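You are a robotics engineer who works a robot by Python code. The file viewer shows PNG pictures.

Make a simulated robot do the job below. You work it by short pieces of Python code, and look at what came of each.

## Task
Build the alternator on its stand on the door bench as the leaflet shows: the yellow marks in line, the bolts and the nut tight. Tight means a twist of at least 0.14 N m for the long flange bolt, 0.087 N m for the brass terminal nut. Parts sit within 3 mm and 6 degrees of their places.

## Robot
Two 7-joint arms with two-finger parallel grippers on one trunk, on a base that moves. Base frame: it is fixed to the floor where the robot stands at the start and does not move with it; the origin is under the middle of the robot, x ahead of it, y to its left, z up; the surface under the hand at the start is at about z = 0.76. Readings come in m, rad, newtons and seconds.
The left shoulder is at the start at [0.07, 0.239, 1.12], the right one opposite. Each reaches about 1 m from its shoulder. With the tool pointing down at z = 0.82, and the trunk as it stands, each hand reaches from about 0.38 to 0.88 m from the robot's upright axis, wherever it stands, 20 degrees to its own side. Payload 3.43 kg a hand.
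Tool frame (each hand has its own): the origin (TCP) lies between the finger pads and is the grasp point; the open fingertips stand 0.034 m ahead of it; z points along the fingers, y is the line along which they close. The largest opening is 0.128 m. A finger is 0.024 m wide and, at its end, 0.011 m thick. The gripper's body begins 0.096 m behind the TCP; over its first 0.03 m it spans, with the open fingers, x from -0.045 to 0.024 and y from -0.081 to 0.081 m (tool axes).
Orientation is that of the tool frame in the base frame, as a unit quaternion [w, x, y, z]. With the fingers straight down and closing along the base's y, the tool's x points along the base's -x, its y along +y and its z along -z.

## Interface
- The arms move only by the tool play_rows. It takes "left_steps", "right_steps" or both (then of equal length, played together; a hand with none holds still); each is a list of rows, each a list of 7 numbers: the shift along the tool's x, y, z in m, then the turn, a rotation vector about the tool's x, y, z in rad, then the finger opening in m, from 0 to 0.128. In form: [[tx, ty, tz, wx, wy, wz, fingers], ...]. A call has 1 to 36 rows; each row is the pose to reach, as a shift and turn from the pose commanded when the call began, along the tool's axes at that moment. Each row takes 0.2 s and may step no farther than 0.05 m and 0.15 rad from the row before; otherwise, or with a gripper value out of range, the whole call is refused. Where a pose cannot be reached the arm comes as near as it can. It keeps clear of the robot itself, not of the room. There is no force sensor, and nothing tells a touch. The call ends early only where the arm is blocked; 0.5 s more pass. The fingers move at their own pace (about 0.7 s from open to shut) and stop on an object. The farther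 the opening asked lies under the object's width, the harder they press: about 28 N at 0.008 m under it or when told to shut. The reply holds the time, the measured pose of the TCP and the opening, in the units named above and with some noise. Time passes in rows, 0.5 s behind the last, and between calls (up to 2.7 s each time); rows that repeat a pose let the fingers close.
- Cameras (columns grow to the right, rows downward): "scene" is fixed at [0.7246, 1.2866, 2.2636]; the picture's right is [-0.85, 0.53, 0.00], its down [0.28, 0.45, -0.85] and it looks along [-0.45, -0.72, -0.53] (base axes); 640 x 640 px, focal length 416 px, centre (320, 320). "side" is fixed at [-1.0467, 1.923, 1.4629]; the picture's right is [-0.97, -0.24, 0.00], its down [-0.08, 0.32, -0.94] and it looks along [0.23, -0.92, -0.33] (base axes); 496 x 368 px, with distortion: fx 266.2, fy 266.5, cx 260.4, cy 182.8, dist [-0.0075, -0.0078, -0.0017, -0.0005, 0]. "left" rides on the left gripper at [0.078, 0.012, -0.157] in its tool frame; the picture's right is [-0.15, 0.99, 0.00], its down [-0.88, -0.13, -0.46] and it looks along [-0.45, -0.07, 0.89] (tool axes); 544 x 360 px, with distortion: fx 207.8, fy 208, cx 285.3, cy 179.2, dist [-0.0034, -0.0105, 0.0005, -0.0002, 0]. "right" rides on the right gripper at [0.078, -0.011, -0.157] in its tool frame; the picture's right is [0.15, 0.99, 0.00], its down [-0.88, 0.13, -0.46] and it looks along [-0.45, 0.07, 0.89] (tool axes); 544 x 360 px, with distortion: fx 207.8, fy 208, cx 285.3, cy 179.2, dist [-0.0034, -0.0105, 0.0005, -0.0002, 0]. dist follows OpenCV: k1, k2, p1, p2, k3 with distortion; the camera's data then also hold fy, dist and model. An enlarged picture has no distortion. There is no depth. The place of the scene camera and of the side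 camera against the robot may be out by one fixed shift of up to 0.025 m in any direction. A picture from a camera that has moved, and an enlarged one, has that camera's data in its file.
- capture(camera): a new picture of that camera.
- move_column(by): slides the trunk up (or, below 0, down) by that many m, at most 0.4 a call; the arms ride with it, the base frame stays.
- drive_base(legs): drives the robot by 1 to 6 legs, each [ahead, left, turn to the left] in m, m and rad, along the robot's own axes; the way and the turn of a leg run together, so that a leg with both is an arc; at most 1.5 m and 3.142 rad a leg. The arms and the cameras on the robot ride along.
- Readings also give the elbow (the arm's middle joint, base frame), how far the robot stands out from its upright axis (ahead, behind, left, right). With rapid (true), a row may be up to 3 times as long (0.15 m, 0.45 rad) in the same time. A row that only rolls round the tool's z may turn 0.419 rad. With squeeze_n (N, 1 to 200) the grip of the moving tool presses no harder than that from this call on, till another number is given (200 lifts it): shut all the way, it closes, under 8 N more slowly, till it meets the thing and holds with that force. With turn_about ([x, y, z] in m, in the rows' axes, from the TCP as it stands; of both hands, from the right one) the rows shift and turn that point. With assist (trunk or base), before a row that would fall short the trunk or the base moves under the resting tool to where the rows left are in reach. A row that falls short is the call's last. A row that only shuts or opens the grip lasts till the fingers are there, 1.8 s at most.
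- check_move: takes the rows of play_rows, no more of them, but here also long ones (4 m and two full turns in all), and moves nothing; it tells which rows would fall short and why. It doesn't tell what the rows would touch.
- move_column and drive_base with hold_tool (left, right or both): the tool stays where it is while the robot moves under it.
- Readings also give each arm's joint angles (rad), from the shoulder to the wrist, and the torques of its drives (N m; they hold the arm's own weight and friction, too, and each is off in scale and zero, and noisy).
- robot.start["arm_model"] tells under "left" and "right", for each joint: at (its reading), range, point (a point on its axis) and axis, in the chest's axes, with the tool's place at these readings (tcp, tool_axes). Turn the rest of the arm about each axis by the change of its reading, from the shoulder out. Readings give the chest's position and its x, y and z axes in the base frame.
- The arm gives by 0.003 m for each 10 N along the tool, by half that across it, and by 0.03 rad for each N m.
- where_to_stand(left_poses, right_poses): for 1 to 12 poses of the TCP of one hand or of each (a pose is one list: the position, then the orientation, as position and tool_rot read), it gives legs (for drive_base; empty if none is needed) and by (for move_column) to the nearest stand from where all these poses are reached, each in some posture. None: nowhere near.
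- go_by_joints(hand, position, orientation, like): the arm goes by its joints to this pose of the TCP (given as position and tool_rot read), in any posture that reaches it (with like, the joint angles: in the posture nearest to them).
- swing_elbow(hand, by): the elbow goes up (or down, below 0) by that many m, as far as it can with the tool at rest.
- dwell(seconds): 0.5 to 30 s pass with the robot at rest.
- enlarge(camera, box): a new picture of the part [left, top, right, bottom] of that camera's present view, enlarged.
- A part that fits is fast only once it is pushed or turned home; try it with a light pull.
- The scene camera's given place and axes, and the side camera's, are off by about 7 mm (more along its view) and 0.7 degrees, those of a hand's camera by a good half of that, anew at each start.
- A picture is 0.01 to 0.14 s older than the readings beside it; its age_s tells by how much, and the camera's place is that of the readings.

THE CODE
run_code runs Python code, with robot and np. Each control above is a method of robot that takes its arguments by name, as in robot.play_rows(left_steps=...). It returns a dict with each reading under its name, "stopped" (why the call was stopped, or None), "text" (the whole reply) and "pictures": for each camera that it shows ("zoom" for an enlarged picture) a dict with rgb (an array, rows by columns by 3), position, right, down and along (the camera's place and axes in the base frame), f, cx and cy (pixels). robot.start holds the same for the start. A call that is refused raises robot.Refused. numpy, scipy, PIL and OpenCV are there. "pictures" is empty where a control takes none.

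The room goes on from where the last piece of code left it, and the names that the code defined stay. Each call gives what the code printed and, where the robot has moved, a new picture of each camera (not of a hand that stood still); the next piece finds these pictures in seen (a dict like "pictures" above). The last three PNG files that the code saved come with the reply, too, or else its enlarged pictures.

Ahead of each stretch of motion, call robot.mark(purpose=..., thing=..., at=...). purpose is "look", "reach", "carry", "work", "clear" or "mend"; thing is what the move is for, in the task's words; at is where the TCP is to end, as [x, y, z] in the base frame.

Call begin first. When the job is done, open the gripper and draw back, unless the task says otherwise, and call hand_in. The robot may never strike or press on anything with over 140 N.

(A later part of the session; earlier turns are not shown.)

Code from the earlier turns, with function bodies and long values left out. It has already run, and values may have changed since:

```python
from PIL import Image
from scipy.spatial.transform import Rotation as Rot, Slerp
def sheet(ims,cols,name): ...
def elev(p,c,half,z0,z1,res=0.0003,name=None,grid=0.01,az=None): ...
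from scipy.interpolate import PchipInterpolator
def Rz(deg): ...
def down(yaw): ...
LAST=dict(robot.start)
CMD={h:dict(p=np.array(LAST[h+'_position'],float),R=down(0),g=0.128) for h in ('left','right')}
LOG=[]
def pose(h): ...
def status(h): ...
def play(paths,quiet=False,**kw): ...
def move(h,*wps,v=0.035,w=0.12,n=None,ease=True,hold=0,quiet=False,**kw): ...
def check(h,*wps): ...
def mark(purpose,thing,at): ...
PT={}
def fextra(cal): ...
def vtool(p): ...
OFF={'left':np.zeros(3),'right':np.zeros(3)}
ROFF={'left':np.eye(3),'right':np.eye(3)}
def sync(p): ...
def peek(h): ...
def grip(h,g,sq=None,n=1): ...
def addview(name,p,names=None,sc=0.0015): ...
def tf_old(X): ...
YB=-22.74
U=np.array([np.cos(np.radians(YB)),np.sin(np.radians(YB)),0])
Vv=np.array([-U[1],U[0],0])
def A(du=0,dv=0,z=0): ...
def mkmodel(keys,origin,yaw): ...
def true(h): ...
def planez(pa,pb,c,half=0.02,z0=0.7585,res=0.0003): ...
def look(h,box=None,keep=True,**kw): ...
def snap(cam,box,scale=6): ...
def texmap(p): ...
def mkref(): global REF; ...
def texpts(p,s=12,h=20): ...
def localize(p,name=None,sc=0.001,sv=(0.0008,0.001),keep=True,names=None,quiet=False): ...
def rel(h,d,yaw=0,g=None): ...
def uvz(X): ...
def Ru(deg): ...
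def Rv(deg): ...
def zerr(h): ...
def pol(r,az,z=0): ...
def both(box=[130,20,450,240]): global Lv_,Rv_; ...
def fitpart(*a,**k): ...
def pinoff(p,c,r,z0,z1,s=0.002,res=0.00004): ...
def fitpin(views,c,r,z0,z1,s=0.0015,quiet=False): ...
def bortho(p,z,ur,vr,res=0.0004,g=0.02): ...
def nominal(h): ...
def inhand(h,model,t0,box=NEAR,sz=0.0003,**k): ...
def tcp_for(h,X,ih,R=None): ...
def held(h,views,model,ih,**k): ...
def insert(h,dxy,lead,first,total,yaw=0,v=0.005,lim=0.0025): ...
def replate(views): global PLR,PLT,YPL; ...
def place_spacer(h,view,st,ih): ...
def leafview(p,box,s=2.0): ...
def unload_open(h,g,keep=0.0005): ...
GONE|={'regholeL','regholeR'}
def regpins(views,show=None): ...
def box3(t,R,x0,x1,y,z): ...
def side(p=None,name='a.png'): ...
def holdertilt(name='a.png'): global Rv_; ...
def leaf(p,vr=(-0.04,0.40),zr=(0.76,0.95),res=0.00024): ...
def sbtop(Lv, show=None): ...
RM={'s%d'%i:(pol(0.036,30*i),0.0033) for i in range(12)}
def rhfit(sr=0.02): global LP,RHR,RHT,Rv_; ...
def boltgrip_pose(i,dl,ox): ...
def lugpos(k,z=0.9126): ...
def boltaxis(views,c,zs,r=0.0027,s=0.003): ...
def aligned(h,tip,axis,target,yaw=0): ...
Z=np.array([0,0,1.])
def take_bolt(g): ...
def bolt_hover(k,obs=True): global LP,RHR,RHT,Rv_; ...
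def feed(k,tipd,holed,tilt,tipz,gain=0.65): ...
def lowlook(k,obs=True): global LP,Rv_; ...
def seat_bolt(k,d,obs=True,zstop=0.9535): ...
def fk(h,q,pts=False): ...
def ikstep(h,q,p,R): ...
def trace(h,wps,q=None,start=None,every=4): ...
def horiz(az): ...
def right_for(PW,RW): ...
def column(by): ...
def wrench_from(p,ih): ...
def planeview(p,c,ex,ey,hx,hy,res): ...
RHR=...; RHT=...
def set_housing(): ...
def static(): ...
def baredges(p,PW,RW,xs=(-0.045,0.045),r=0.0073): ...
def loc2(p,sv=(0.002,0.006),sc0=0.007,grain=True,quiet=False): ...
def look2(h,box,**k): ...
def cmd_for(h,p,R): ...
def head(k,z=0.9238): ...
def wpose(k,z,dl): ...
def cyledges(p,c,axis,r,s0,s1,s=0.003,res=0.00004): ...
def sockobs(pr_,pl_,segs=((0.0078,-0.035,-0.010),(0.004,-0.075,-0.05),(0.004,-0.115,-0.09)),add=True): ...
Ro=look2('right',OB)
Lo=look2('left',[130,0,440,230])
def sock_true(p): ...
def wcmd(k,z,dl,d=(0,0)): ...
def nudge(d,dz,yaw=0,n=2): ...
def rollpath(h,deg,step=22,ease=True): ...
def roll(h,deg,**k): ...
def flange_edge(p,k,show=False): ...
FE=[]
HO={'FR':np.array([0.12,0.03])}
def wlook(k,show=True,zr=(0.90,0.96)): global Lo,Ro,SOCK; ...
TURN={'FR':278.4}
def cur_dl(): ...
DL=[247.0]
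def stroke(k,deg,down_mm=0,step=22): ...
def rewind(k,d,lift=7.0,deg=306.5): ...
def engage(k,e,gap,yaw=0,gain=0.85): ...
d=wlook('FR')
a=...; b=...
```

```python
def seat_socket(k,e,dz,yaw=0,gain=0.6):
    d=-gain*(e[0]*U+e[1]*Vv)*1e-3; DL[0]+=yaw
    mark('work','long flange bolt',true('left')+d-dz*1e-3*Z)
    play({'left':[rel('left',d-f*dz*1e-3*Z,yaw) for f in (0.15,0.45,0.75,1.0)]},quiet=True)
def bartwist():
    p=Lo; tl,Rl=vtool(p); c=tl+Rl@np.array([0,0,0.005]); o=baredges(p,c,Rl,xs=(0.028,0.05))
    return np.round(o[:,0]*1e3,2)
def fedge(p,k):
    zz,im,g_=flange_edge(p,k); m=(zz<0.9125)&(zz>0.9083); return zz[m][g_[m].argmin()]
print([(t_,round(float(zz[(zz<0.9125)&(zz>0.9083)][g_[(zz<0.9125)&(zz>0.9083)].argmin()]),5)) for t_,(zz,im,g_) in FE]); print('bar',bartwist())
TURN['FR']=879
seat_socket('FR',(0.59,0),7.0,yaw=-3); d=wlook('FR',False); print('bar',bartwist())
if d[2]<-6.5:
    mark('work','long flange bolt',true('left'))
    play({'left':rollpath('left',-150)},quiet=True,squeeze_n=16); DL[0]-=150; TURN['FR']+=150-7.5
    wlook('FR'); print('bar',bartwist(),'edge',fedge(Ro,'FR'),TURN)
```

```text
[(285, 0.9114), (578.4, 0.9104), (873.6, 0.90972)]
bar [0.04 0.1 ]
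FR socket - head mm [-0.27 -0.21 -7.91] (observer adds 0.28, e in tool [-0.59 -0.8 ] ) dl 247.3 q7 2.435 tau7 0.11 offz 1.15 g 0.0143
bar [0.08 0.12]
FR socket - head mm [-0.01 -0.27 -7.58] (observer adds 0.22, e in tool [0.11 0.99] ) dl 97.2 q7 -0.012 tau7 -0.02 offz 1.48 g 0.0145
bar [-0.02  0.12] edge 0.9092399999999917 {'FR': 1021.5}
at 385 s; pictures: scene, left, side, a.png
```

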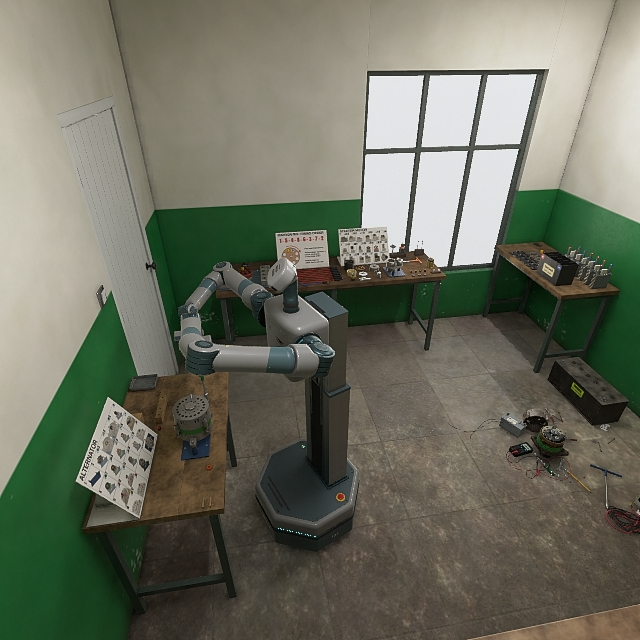

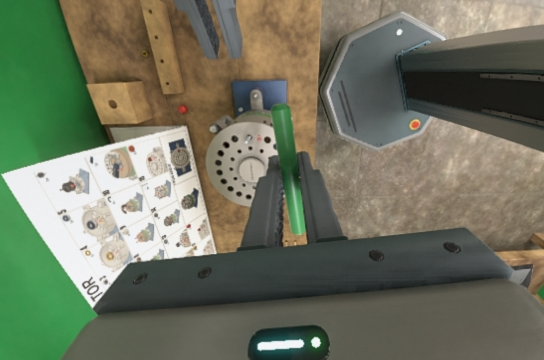

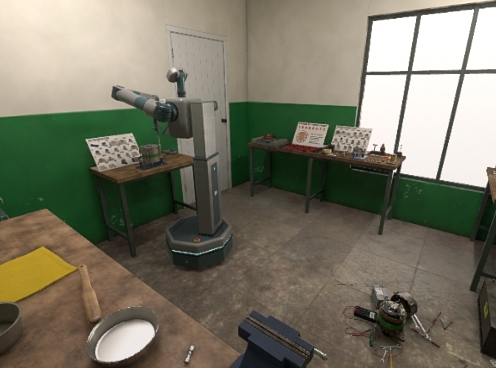

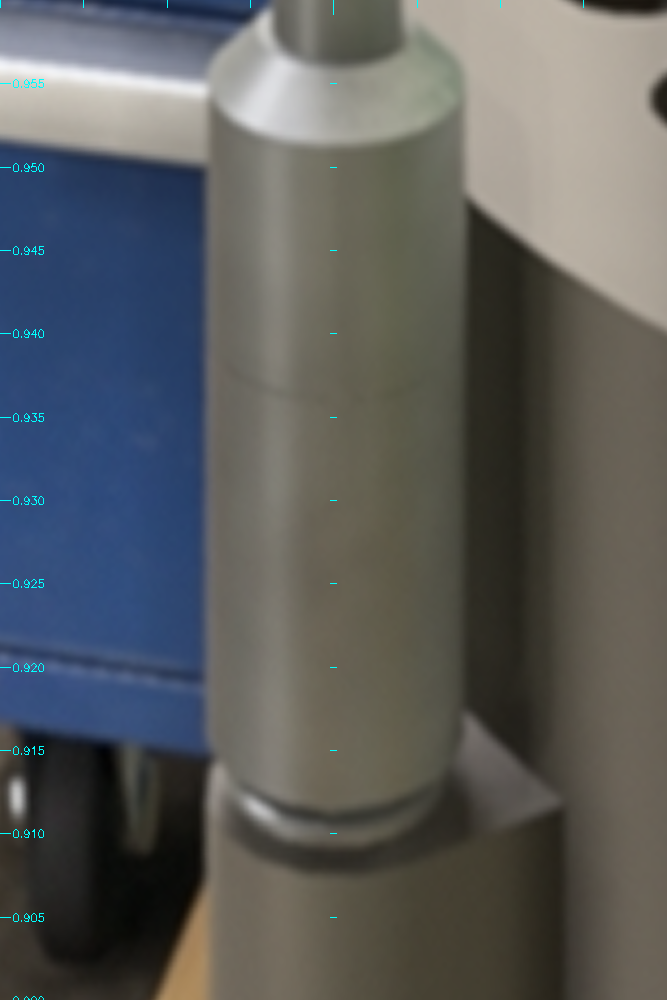

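```python
def barlook():
    global Lo
    Lo=snap('left',[250,90,330,190]); Lo['d']=np.zeros(6); return bartwist()
print(barlook())
def creep(k,step,nmax,lim=0.13):
    for i in range(nmax):
        if DL[0]-step<-66: print('end of stroke'); return False
        roll('left',-step,step=20); DL[0]-=step; TURN[k]+=step
        tau=LAST['left_joint torques'][6]; b=barlook()
        print('turn %.0f dl %.0f tau7 %.2f g %.4f'%(TURN[k],DL[0],tau,LAST['left_gripper_width']),'bar',b,'yaw err mrad %.1f'%(Rot.from_matrix(pose('left')[1]@CMD['left']['R'].T).as_rotvec()[2]*1e3))
        if tau<-lim or abs(b[1]-BAR0)>0.3 or LAST['left_gripper_width']>0.0151: return True
    return False
BAR0=barlook()[1]
mark('work','long flange bolt',true('left'))
print(creep('FR',20,8)); wlook('FR'); print('edge',fedge(Ro,'FR'))
```

```text
[-0.02  0.12]
turn 1042 dl 77 tau7 0.11 g 0.0145 bar [0.06 0.12] yaw err mrad 4.4
turn 1062 dl 57 tau7 0.05 g 0.0145 bar [0.02 0.12] yaw err mrad 5.1
turn 1082 dl 37 tau7 0.01 g 0.0145 bar [0.04 0.1 ] yaw err mrad 3.8
turn 1102 dl 17 tau7 0.03 g 0.0145 bar [0.1  0.06] yaw err mrad 2.2
turn 1122 dl -3 tau7 -0.06 g 0.0145 bar [0.12 0.04] yaw err mrad 1.5
turn 1142 dl -23 tau7 0.03 g 0.0145 bar [ 0.06 -0.04] yaw err mrad 3.5
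turn 1162 dl -43 tau7 0.00 g 0.0145 bar [ 0.16 -0.02] yaw err mrad -3.1
turn 1182 dl -63 tau7 0.03 g 0.0145 bar [0.  0.1] yaw err mrad 2.0
False
FR socket - head mm [-0.06 -0.   -8.58] (observer adds 0.36, e in tool [ 0.23 -0.97] ) dl -62.8 q7 -2.759 tau7 0.03 offz 0.48 g 0.0145
edge 0.9088799999999914
at 392 s; pictures: scene, left, side, a.png
```

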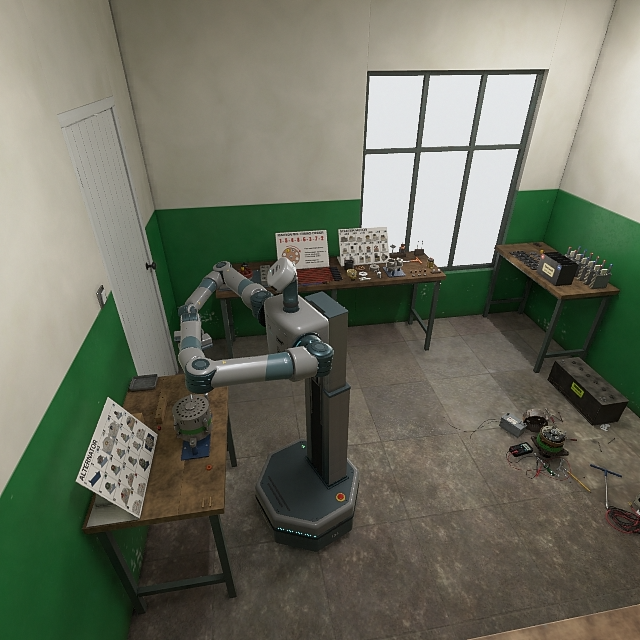

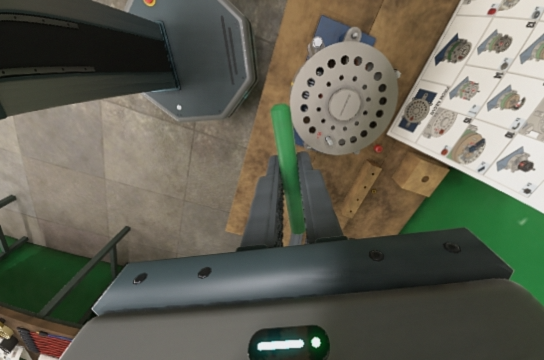

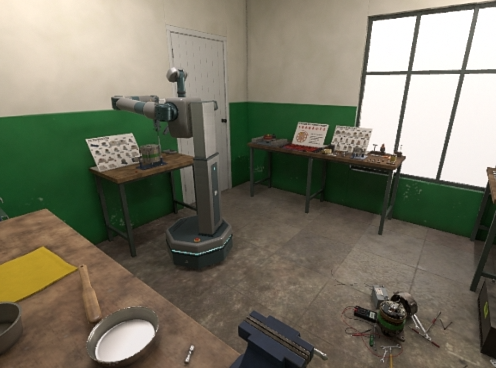

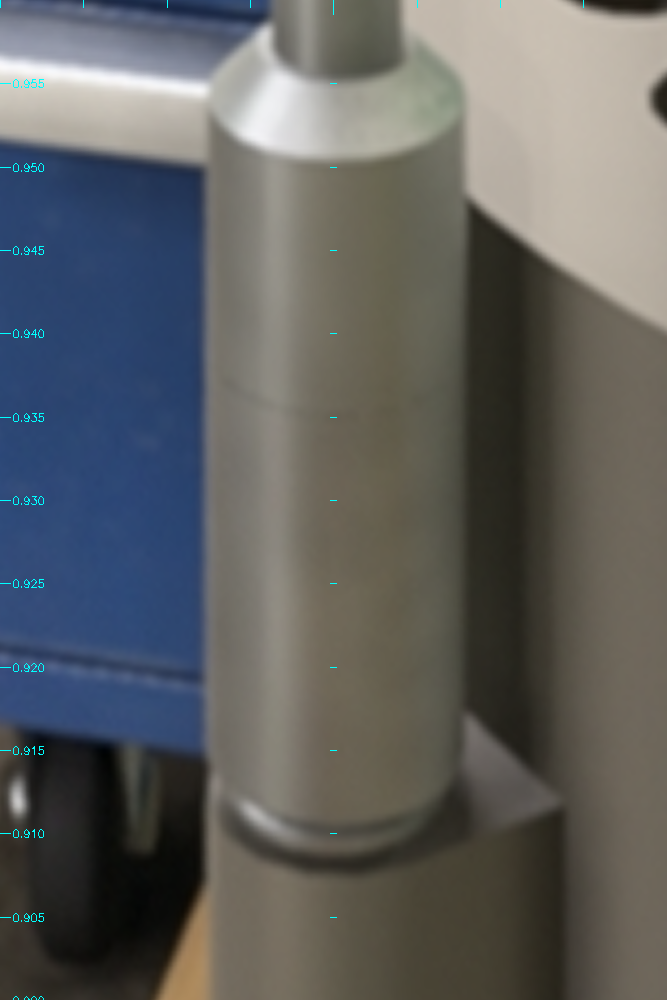

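```python
rewind('FR',(0,0),lift=7.3,deg=187); d=wlook('FR',False)
if np.hypot(*d[:2])<1.3:
    seat_socket('FR',d[:2],7.0); d=wlook('FR',False)
    if d[2]<-7.3:
        TURN['FR']-=7
        mark('work','long flange bolt',true('left'))
        print(creep('FR',20,8)); wlook('FR'); print('edge',fedge(Ro,'FR'))
```

```text
FR socket - head mm [ 1.71  0.75 -1.54] (observer adds -0.28, e in tool [-0.35  0.94] ) dl 124.0 q7 0.436 tau7 0.01 offz 0.22 g 0.0145
at 396 s; pictures: scene, left, side, a.png
```

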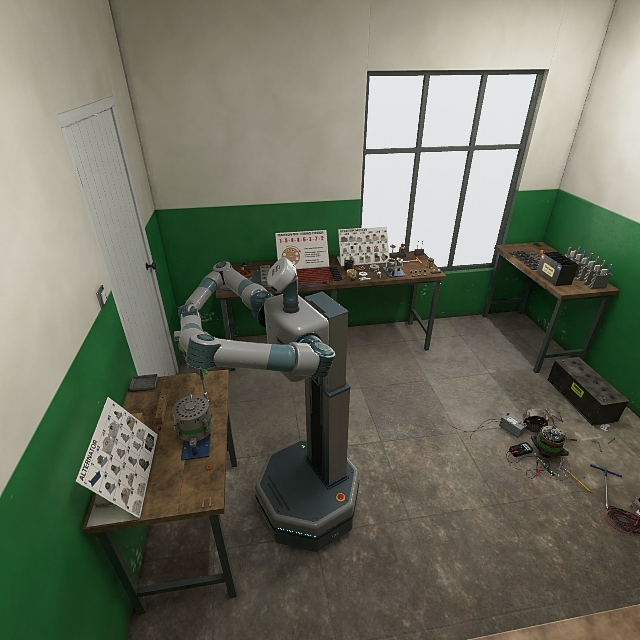

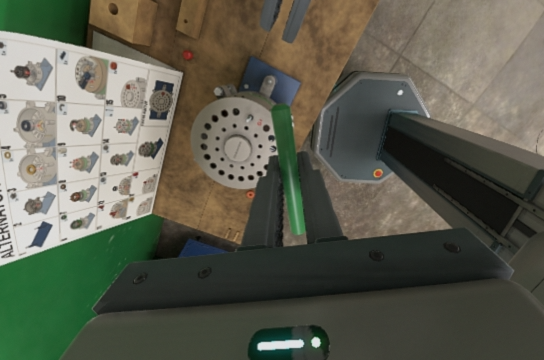

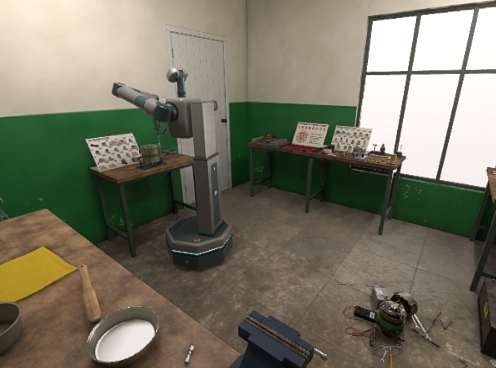

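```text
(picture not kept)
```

```python
seat_socket('FR',d[:2],7.0,gain=0.8); d=wlook('FR')
if d[2]<-7.3:
    TURN['FR']-=7
    mark('work','long flange bolt',true('left'))
    print(creep('FR',20,8)); wlook('FR'); print('edge',fedge(Ro,'FR'))
```

```text
FR socket - head mm [-0.08 -0.2  -8.35] (observer adds -0.30, e in tool [-0.34  0.94] ) dl 123.9 q7 0.445 tau7 0.02 offz 0.41 g 0.0145
turn 1194 dl 104 tau7 0.03 g 0.0145 bar [0.02 0.2 ] yaw err mrad 5.3
turn 1214 dl 84 tau7 0.03 g 0.0145 bar [0.12 0.18] yaw err mrad -0.4
turn 1234 dl 64 tau7 0.03 g 0.0145 bar [0.04 0.16] yaw err mrad -3.3
turn 1254 dl 44 tau7 0.00 g 0.0145 bar [0.1  0.16] yaw err mrad 1.0
turn 1274 dl 24 tau7 -0.01 g 0.0145 bar [0.14 0.12] yaw err mrad -2.0
turn 1294 dl 4 tau7 0.01 g 0.0145 bar [0.16 0.08] yaw err mrad 1.7
turn 1314 dl -16 tau7 -0.04 g 0.0145 bar [-0.02  0.04] yaw err mrad -2.8
turn 1334 dl -36 tau7 0.03 g 0.0145 bar [-0.04  0.  ] yaw err mrad 3.0
False
FR socket - head mm [-0.36  0.56 -8.6 ] (observer adds -0.96, e in tool [ 0.65 -0.76] ) dl -35.8 q7 -2.292 tau7 0.03 offz 0.16 g 0.0145
edge 0.9083399999999908
at 403 s; pictures: scene, left, side, a.png
```

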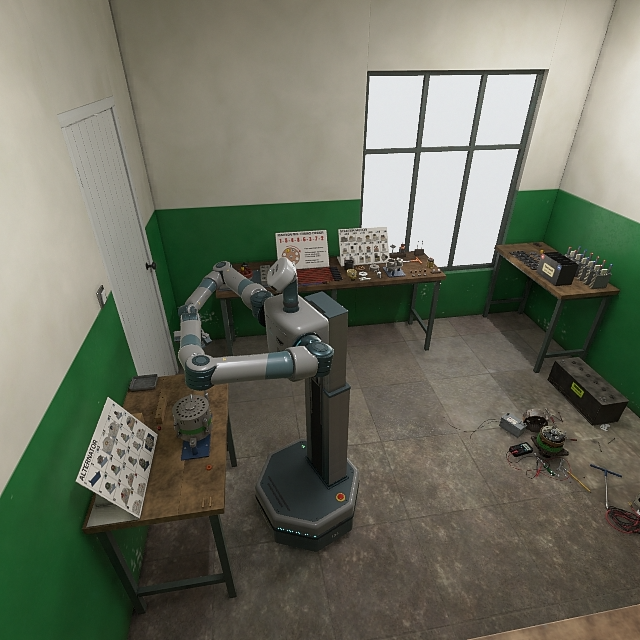

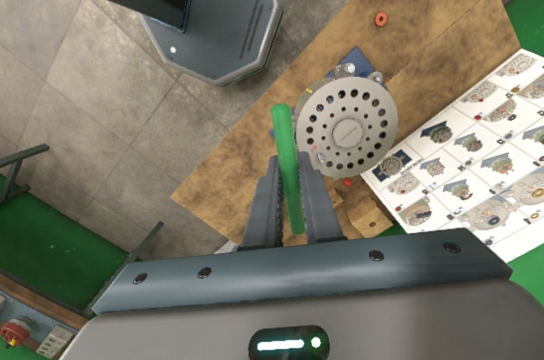

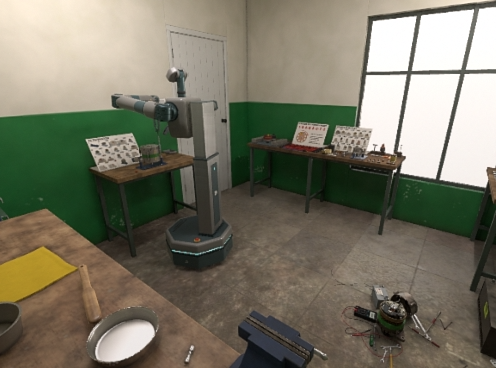

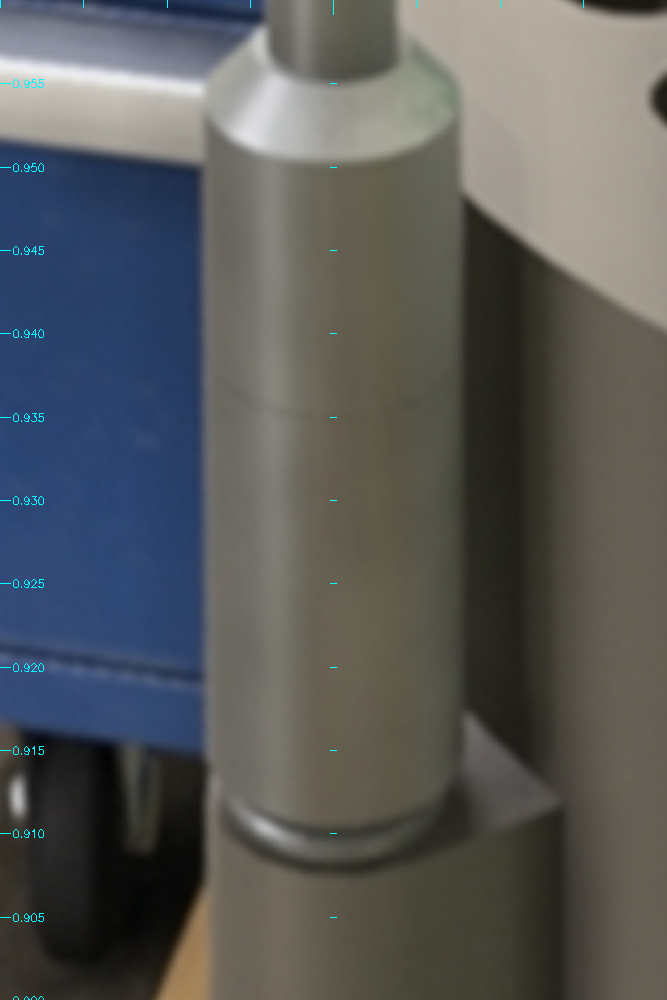

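```python
def insock(k):
    tl,Rl=vtool(Lo); X=head(k,sock_true(Lo)[2])+(HO[k][0]*U+HO[k][1]*Vv)*1e-3 if k in HO else head(k,sock_true(Lo)[2]); x=Rl.T@(X-tl); print('socket in hand, by the bolt',np.round(x*1e3,2),'tilt',np.round(Rl[:2,2]*1e3,1)); return x
insock('FR')
mark('work','long flange bolt',true('left'))
creep('FR',27,1); wlook('FR'); x=insock('FR'); print('edge',fedge(Ro,'FR'))
print([ (l['left_joint torques'][6],round(l['left_joint angles'][6],1)) for l in LOG[-32:]])
```

```text
socket in hand, by the bolt [ -1.14   0.79 195.1 ] tilt [-1.1  3.6]
turn 1362 dl -63 tau7 -0.01 g 0.0145 bar [0.18 0.06] yaw err mrad 0.6
FR socket - head mm [-0.46  0.89 -8.49] (observer adds -0.76, e in tool [ 0.23 -0.97] ) dl -62.9 q7 -2.759 tau7 -0.01 offz 0.26 g 0.0145
socket in hand, by the bolt [ -1.07   1.04 195.09] tilt [-0.7  5.2]
edge 0.9083999999999909
[(0.08, 2.5), (-0.01, 2.5), (-0.02, -2.7), (-0.02, -2.6), (0.09, 2.4), (0.09, 2.5), (0.02, 2.5), (0.01, -2.7), (0.14, -2.7), (-0.01, 2.5), (0.11, 2.4), (-0.02, -0.0), (0.11, -0.3), (0.05, -0.7), (0.01, -1.0), (0.03, -1.4), (-0.06, -1.7), (0.03, -2.1), (0.0, -2.4), (0.03, -2.8), (-0.04, -2.7), (0.01, 0.4), (0.02, 0.4), (0.03, 0.1), (0.03, -0.2), (0.03, -0.6), (0.0, -0.9), (-0.01, -1.3), (0.01, -1.6), (-0.04, -1.9), (0.03, -2.3), (-0.01, -2.8)]
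at 404 s; pictures: scene, left, side, a.png
```

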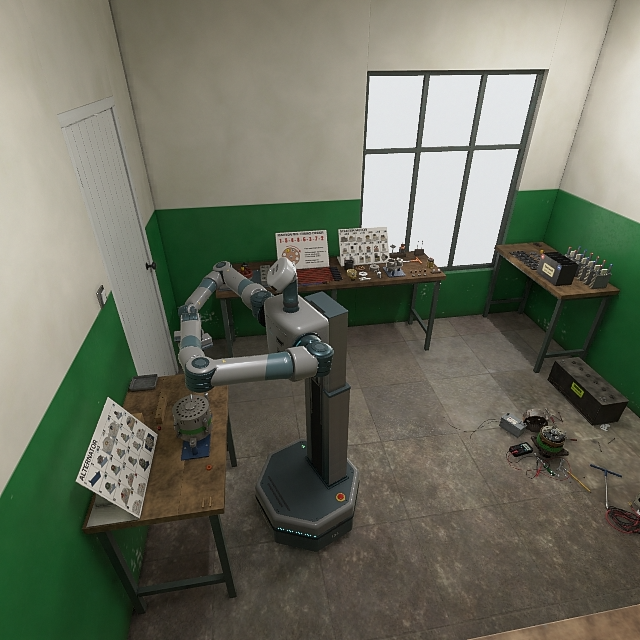

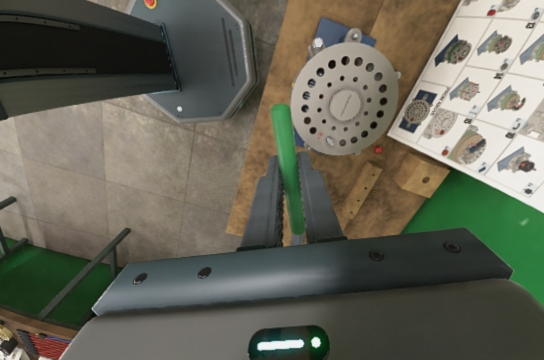

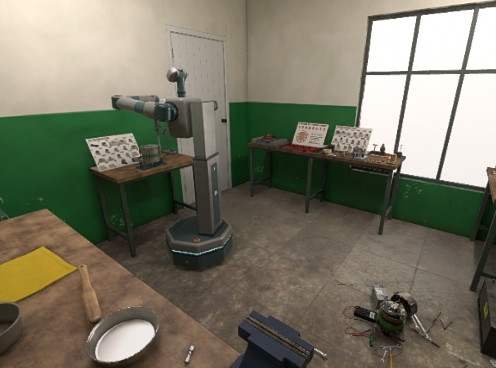

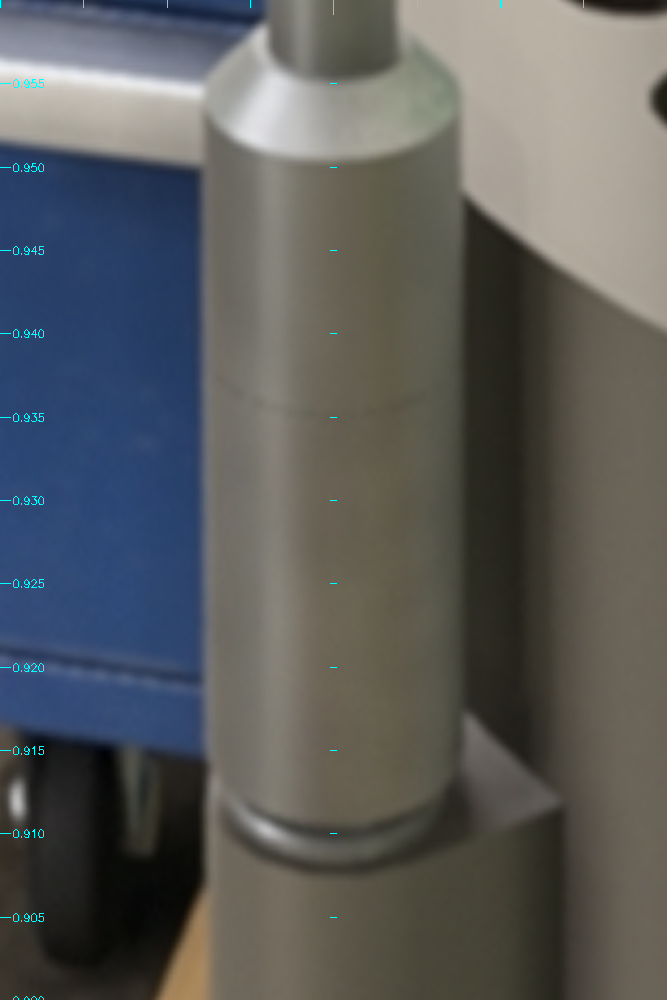

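```python
SOCK=np.array([-0.001,0.0008,0.1951])
rewind('FR',(1.1,-0.6),lift=7.0,deg=187); d=wlook('FR',False)
if np.hypot(*d[:2])<2.0:
    seat_socket('FR',d[:2],d[2]+8.9,gain=0.75); d=wlook('FR',False)
    if d[2]<-7.8:
        TURN['FR']-=7
        mark('work','long flange bolt',true('left'))
        roll('left',-47,step=20); DL[0]-=47; TURN['FR']+=47; print(LAST['left_joint torques'][6],barlook())
        print(creep('FR',15,9)); wlook('FR'); print('edge',fedge(Ro,'FR'))
```

```text
FR socket - head mm [-1.93 -0.66 -1.99] (observer adds 0.08, e in tool [-0.34  0.94] ) dl 124.0 q7 0.431 tau7 0.04 offz -0.24 g 0.0145
at 407 s; pictures: scene, left, side, a.png
```

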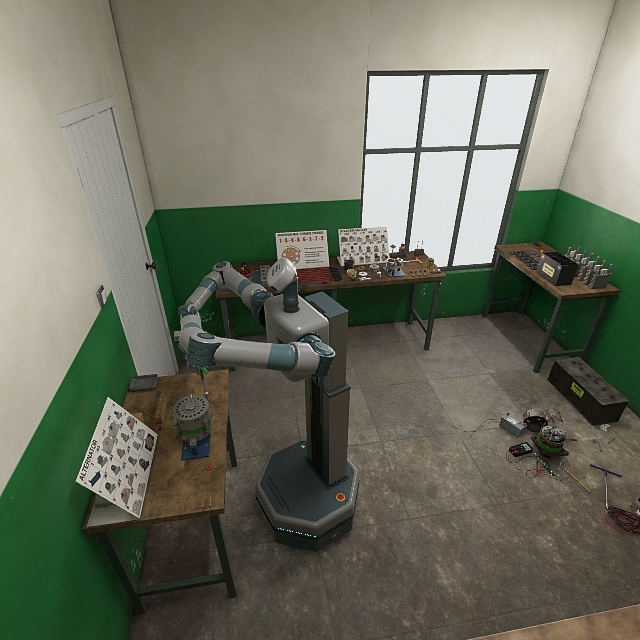

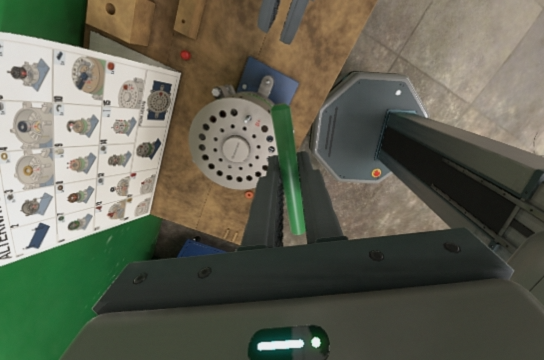

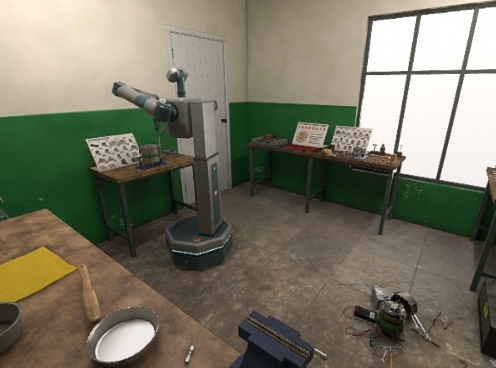

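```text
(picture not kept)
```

```python
seat_socket('FR',d[:2],d[2]+8.9,gain=0.8); d=wlook('FR')
if d[2]<-7.8:
    TURN['FR']-=7
    mark('work','long flange bolt',true('left'))
    roll('left',-47,step=20); DL[0]-=47; TURN['FR']+=47; print(LAST['left_joint torques'][6],barlook())
    print(creep('FR',15,9)); wlook('FR'); print('edge',fedge(Ro,'FR'))
```

```text
FR socket - head mm [-0.04  0.06 -8.06] (observer adds 0.10, e in tool [-0.35  0.94] ) dl 123.9 q7 0.429 tau7 0.08 offz 0.60 g 0.0145
0.05 [0.1  0.16]
turn 1416 dl 62 tau7 0.00 g 0.0145 bar [0.04 0.16] yaw err mrad 4.5
turn 1432 dl 47 tau7 -0.03 g 0.0146 bar [0.06 0.16] yaw err mrad 3.9
turn 1446 dl 32 tau7 -0.03 g 0.0145 bar [0.06 0.12] yaw err mrad 4.5
turn 1462 dl 17 tau7 -0.01 g 0.0145 bar [0.08 0.06] yaw err mrad 4.2
turn 1476 dl 2 tau7 -0.08 g 0.0145 bar [ 0.1  -0.02] yaw err mrad 6.0
turn 1492 dl -13 tau7 -0.08 g 0.0145 bar [ 0.02 -0.08] yaw err mrad 3.7
turn 1506 dl -28 tau7 -0.07 g 0.0145 bar [-0.06 -0.14] yaw err mrad 5.7
turn 1522 dl -43 tau7 -0.14 g 0.0145 bar [ 0.04 -0.2 ] yaw err mrad 6.9
True
FR socket - head mm [ 0.93 -0.59 -8.84] (observer adds 2.06, e in tool [ 0.56 -0.83] ) dl -42.6 q7 -2.417 tau7 -0.14 offz -0.17 g 0.0145
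edge 0.9101199999999926
at 416 s; pictures: scene, left, side, a.png
```

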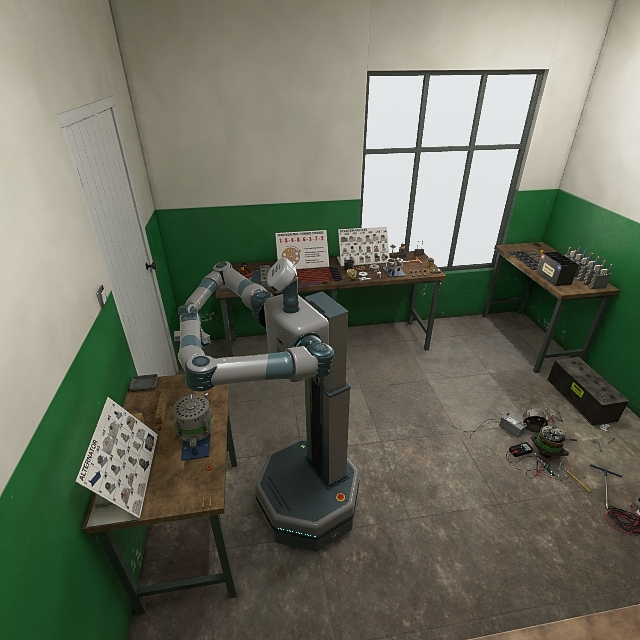

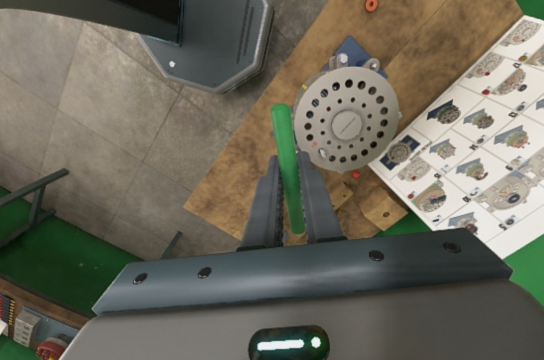

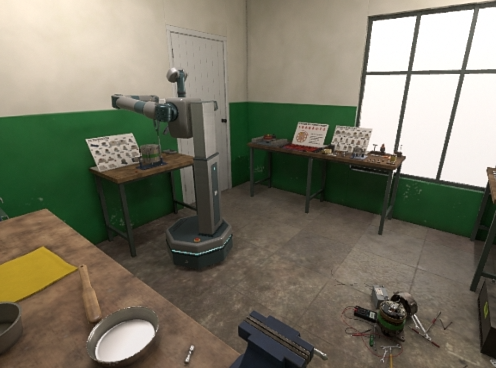

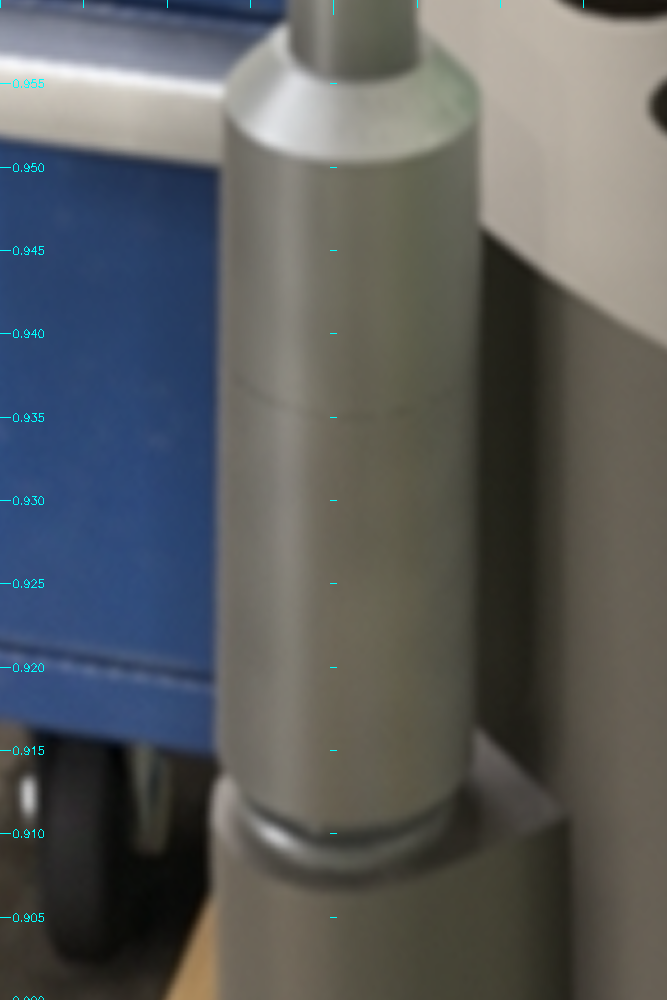

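```python
def fresh(views=None):
    """place the cameras by the bench and the stand alone, then fit the rear housing anew"""
    global RHT,RHR,Ro,Lo
    hid={k for k in PT if k.startswith('H_') or k.startswith('A_')}-GONE; GONE.update(hid)
    Lo=snap('left',[60,0,500,240]); localize(Lo,keep=False,sv=(0.002,0.004)); sync(Lo)
    GONE.difference_update(hid)
    RHT,RHR=fitpart(RM,[Lo],RHT,RHR,sc=0.003,sig_r=(0.01,0.01,0.03),sig_t=(0.003,0.003,0.002))
fresh()
Ro2=snap('right',[170,0,400,200]); Ro2['d']=RoD=Ro['d']*0+np.array([-1.43,0.8,3.06,0.23,-1.93,-0.84])*1e-3
a=elev(Ro2,A(0,-0.06),0.11,0.78,0.98,res=0.00022,grid=0.01)
b=bortho(Lo,0.9446,(-0.11,0.11),(-0.13,0.13),res=0.00024)
sheet([a,b],2,'a.png')
```

```text
left_268 3 circles med px 0.43 out [] 126 grain med mm 0.16 d [-2.41  0.26 -0.04  0.36 -0.85  0.43]
left true [ 0.424  -0.175   1.1107] yaw -65.33 off mm [-1.11  0.34  0.42] mrad [-1.1  2.7  7.1] reading-true [-1.12 -0.77  0.95]
part t [ 0.5038 -0.141   0.9459] rel axis (u,v) mm [-0.44 -1.18] yaw -22.69 tilt(z axis xy) mrad [-20.7  -9. ] sd [0.06 0.03 0.19 2.41 2.51 0.58]
     {'l': (30, 0.5)}
at 416 s; pictures: none, as the robot has not moved
```

```python
mark('mend','long flange bolt',true('left'))
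roll('left',102,step=20); DL[0]+=102; TURN['FR']-=102-14
print(TURN,LAST['left_joint torques'][6]); fresh()
set_housing_prev=dict(PT)
Ro=look2('right',[170,20,400,200],quiet=True)
Image.fromarray(elev(Ro,head('FR'),0.02,0.90,0.96,res=0.00006,grid=0.005)).save('a.png')
```

```text
{'FR': 1433.5} 0.06
left_269 3 circles med px 0.34 out [] 314 grain med mm 0.14 d [-1.2   1.98  2.33 -0.6  -2.24 -1.6 ]
left true [ 0.4232 -0.1753  1.1105] yaw 36.08 off mm [-1.94  0.04  0.32] mrad [ 5.2 -4.  -3.1] reading-true [-0.09  0.64 -0.65]
part t [ 0.5048 -0.1403  0.9447] rel axis (u,v) mm [ 0.29 -0.2 ] yaw -22.65 tilt(z axis xy) mrad [-14.3  -8.5] sd [0.84 0.17 1.53 9.89 8.76 5.72]
     {'l': (3, 0.4)}
right true [ 0.4305 -0.3151  1.054 ] yaw 67.10 off mm [-1.73  0.21  0.04] mrad [ 1.7  3.4 -2.8] reading-true [0.72 2.07 2.36]
at 418 s; pictures: scene, left, side, a.png
```

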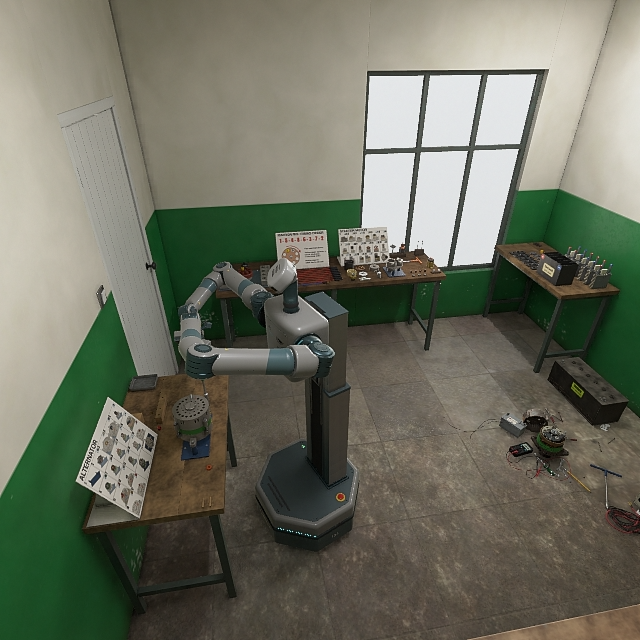

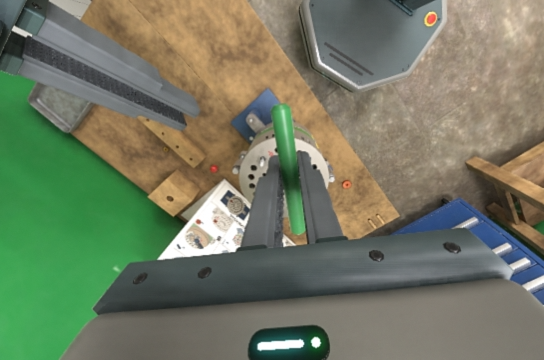

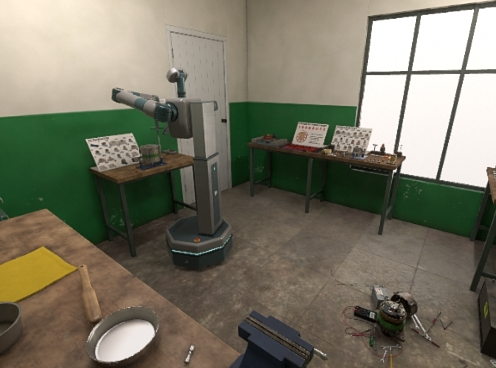

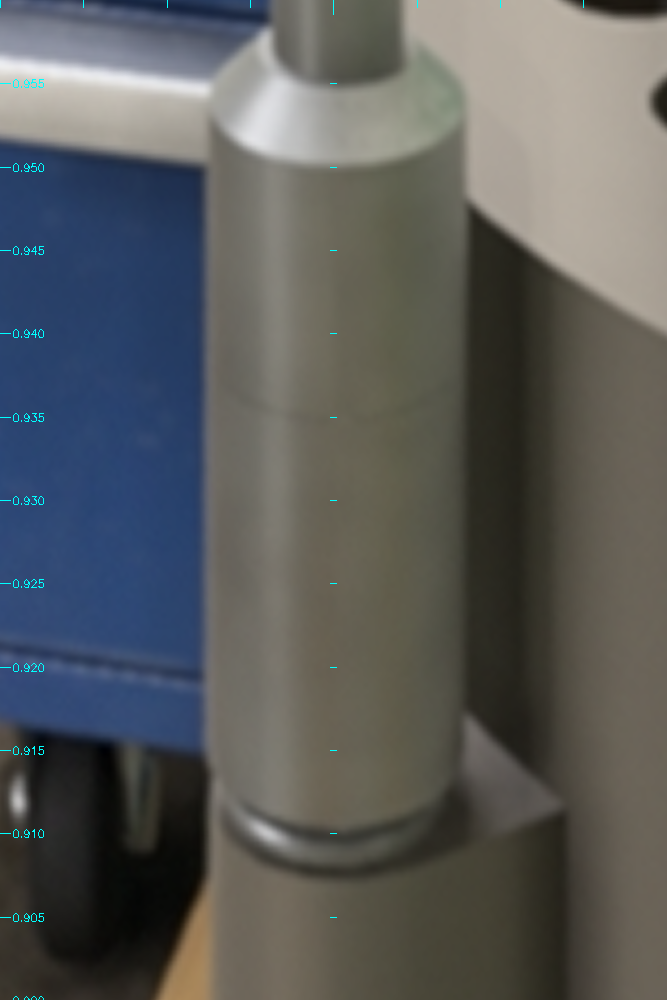

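```python
x=insock('FR'); PH={'FR':52,'BL':45,'FL':15,'BR':15}
for k in ('BL','FL','BR'):
    for dl in (315,285,255):
        if (dl-PH[k])%60: continue
        wps=[(wpose(k,0.97,DL[0])[0],CMD['left']['R'])]+[(wpose(k,0.93,0)[0],down(YB+a)) for a in np.linspace(DL[0],dl,4)[1:]]
        print(k,dl,end=' '); check('left',*wps)
    wps=[(wpose(k,0.92,0)[0],down(YB+a)) for a in (0,-30,-45,-60,-75,-90,-105)]; print(k,'low',end=' '); check('left',*wps)
```

```text
socket in hand, by the bolt [  1.02   0.98 195.09] tilt [4.  5.2]
BL 285 every row is in reach
BL low left hand would fall short: row 4, 5, 6, 7 (row 4: joint 7 at its end (1 is at the shoulder); short by 0.0 m and 0.157 rad; another posture of the arm reaches the last pose; with assist the robot looks for a place from which the rows are in reach)
FL 315 every row is in reach
FL 255 every row is in reach
FL low left hand would fall short: row 5, 6, 7 (row 5: joint 7 at its end (1 is at the shoulder); short by 0.0 m and 0.07 rad; another posture of the arm reaches the last pose; with assist the robot looks for a place from which the rows are in reach)
BR 315 left hand would fall short: row 4 (row 4: the arm would meet the robot's body; short by 0.0 m and 0.157 rad; another posture of the arm reaches the last pose; with assist the robot looks for a place from which the rows are in reach)
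BR 255 every row is in reach
BR low left hand would fall short: row 4, 5, 6, 7 (row 4: joint 7 at its end (1 is at the shoulder); short by 0.002 m and 0.07 rad; another posture of the arm reaches the last pose; with assist the robot looks for a place from which the rows are in reach)
at 418 s; pictures: scene, side
```

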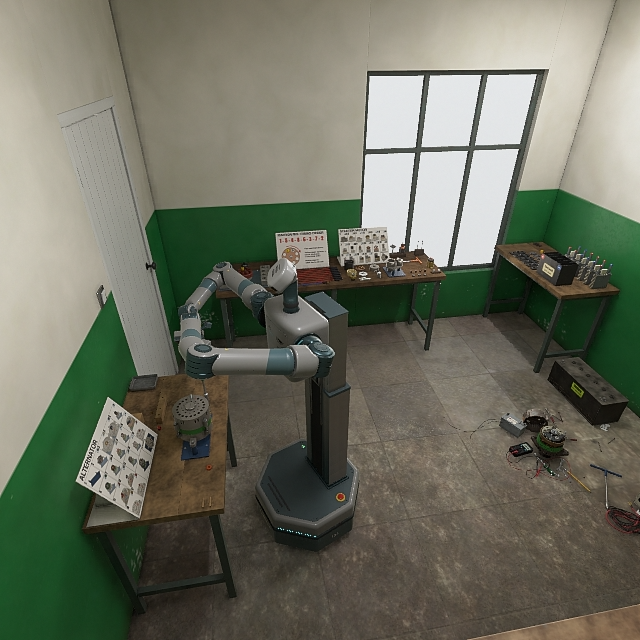

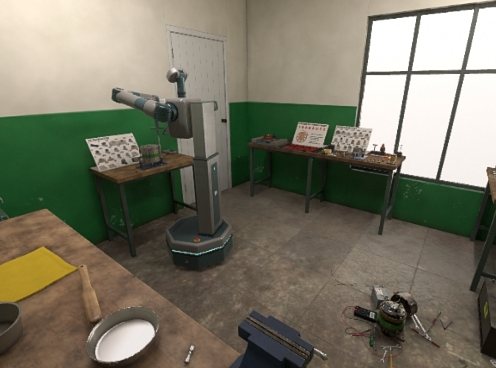

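```python
SOCK=np.array([0.0009,0.0009,0.1951])
def travel(k,dl,zhov=0.953,ztop=0.968,via=None,lift=0.04,sq=200):
    """lift the socket straight out, cross to bolt k and wind the wrist to dl on the way"""
    c=CMD['left']; d0=DL[0]; OFF['left']=np.array([-0.0006,-0.0002,0.0008]); ROFF['left']=Rot.from_rotvec([0.002,0.003,0]).as_matrix()
    pe=wcmd(k,zhov,dl)[0]; pt=np.r_[pe[:2],pe[2]+ztop-zhov]; p0=c['p']; p1=np.r_[p0[:2],p0[2]+lift]
    mid=(p1+pt)/2 if via is None else via; mid=np.r_[mid[:2],pt[2]+0.004]
    K=np.array([p0,p0+0.012*Z,p1,mid,pt,pe]); dist=np.r_[0,np.cumsum(np.linalg.norm(np.diff(K,axis=0),axis=1))]
    N=max(int(np.ceil(abs(dl-d0)/17))+4,int(np.ceil(dist[-1]/0.02))+3)
    tk=np.array([0,0.12,0.3,0.58,0.84,1.0]); fp=PchipInterpolator(tk,K); pa=[]
    for i in range(1,N+1):
        t=i/N; s=np.clip((t-0.12)/0.83,0,1); s=0.5*s+0.5*(3*s*s-2*s**3)
        pa.append((fp(t),down(YB+d0+(dl-d0)*s),c['g']))
    mark('carry','T-wrench',pe+OFF['left'])
    play({'left':pa},quiet=True,rapid=True,squeeze_n=sq); DL[0]=dl; status('left')
print(DL, np.round(Rot.from_matrix(CMD['left']['R']@down(YB+DL[0]).T).as_rotvec()*1e3,1))
travel('BL',285)
fresh(); set_housing()
d=wlook('BL',zr=(0.93,1.0))
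```

```text
[59.0] [0. 0. 0.]
left p [ 0.5831 -0.1069  1.1484] yaw -97.9 err mm [-3.5  1.1  1.1] mrad [ 4.3  1.1 -2.2] g 0.0144 
   q [ 2.19 -0.1  -2.19  1.43 -0.77  1.12  2.57] tau [27.48, 5.17, 6.43, -5.68, 0.01, 0.02, 0.12] elbow [0.4259, 0.1704, 1.5151]
left_271 4 circles med px 0.39 out ['pinR'] 170 grain med mm 0.16 d [-0.99 -0.77  1.25  0.82  0.23  0.81]
left true [ 0.5851 -0.1077  1.1477] yaw -97.73 off mm [-1.52  0.3   0.41] mrad [2.6 1.  0.2] reading-true [-1.99  0.75  0.69]
part t [ 0.5048 -0.1404  0.9447] rel axis (u,v) mm [ 0.28 -0.31] yaw -22.71 tilt(z axis xy) mrad [-4. -4.] sd [0.13 0.11 0.42 3.47 3.71 0.86]
     {'l': (21, 0.2)}
BL socket - head mm [-0.84  0.4  28.91] (observer adds 0.16, e in tool [ 0.37 -0.93] ) dl -75.0 q7 2.566 tau7 0.12 offz 0.51 g 0.0144
at 422 s; pictures: scene, left, side, a.png
```

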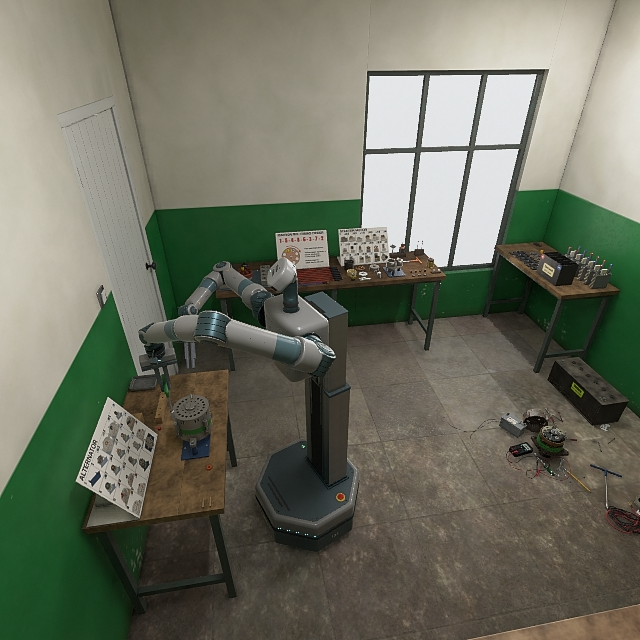

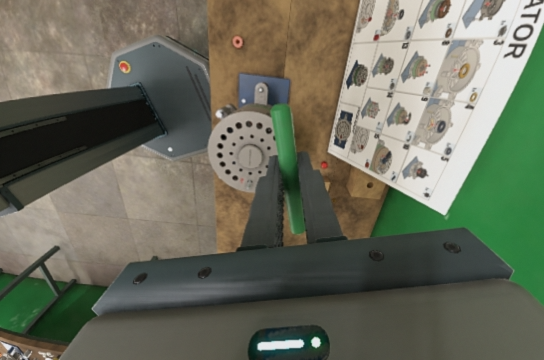

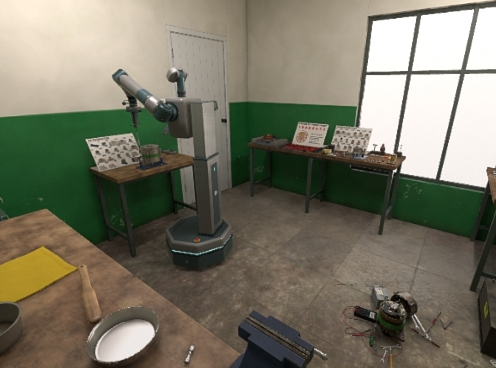

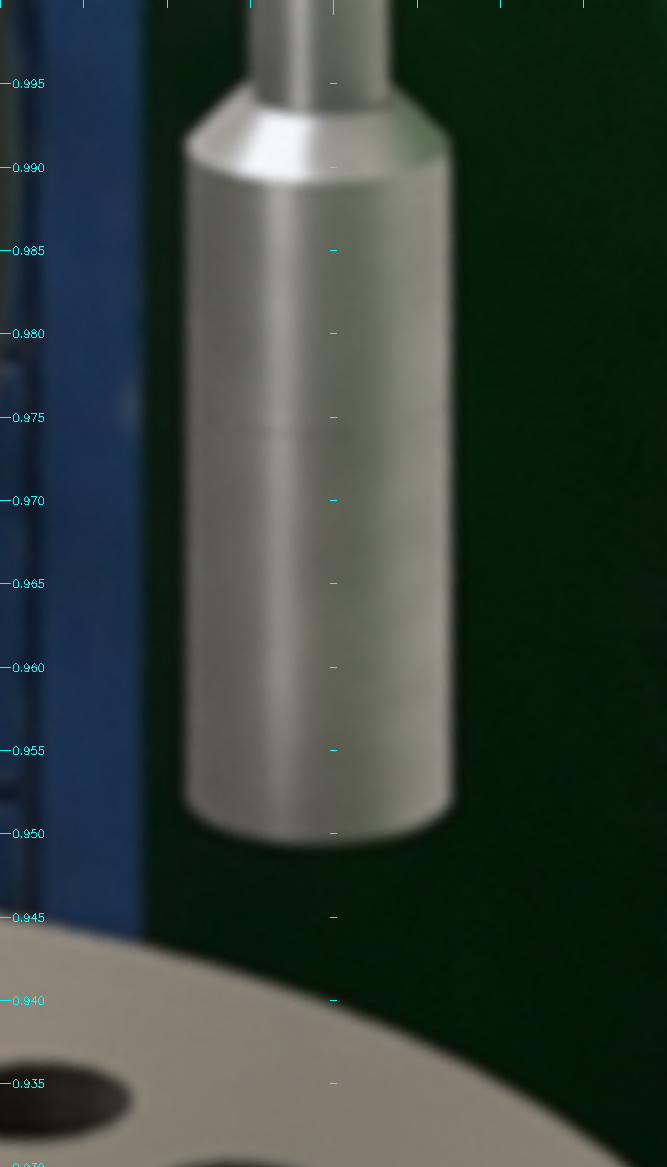

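```python
RHR=Rz(-22.72); RHT=A(0.00027,-0.00031,0.9446); set_housing()
def set_on(k,d=None,lim=2.4):
    """from just above the head: trim, lower the socket onto the hex, and see that it is on"""
    d=wlook(k,False) if d is None else d
    if np.hypot(*d[:2])>lim: print('too far off'); return False
    want=-(5.8+min(TURN[k],1440)/360)
    seat_socket(k,d[:2],d[2]-want,gain=0.8 if np.hypot(*d[:2])>0.5 else 0.4); d=wlook(k,False)
    if d[2]>want+1.6: print('not on'); return False
    global SOCK
    return True
def turn_on(k,deg):
    stroke(k,deg); TURN[k]+=deg-7; print(k,'turned',TURN[k],'tau7',LAST['left_joint torques'][6],'q7',LAST['left_joint angles'][6])
def resock(k,w=0.7):
    global SOCK
    wlook(k,False); x=insock(k); SOCK=np.r_[(1-w)*SOCK[:2]+w*x[:2],SOCK[2]]
TURN.update(BL=0,FL=0,BR=0)
mark('carry','T-wrench',true('left')-0.027*Z)
dd=-0.8*(d[0]*U+d[1]*Vv)*1e-3
move('left',rel('left',dd-0.008*Z),rel('left',dd-(d[2]-1.8)*1e-3*Z),v=0.009,quiet=True)
if set_on('BL'):
    turn_on('BL',327); resock('BL')
    rewind('BL',(0,0),lift=7.2,deg=307); d=wlook('BL',zr=(0.93,1.0))
```

```text
BL socket - head mm [0.7  0.69 2.58] (observer adds 0.24, e in tool [ 0.38 -0.93] ) dl -75.0 q7 2.578 tau7 0.06 offz 1.29 g 0.0144
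BL socket - head mm [ 0.11 -0.18 -5.46] (observer adds 0.32, e in tool [ 0.37 -0.93] ) dl -75.0 q7 2.585 tau7 0.18 offz 1.63 g 0.0144
BL turned 320 tau7 -0.03 q7 -2.866
BL socket - head mm [ 0.07  0.67 -5.5 ] (observer adds -0.42, e in tool [ 0.82 -0.57] ) dl -42.0 q7 -2.866 tau7 -0.03 offz 1.58 g 0.0144
socket in hand, by the bolt [  0.16   0.6  195.09] tilt [2.7 6.4]
BL socket - head mm [ 0.76 -0.95  1.78] (observer adds 0.34, e in tool [ 0.04 -1.  ] ) dl 265.1 q7 2.276 tau7 -0.04 offz 1.67 g 0.0144
at 433 s; pictures: scene, left, side, a.png
```

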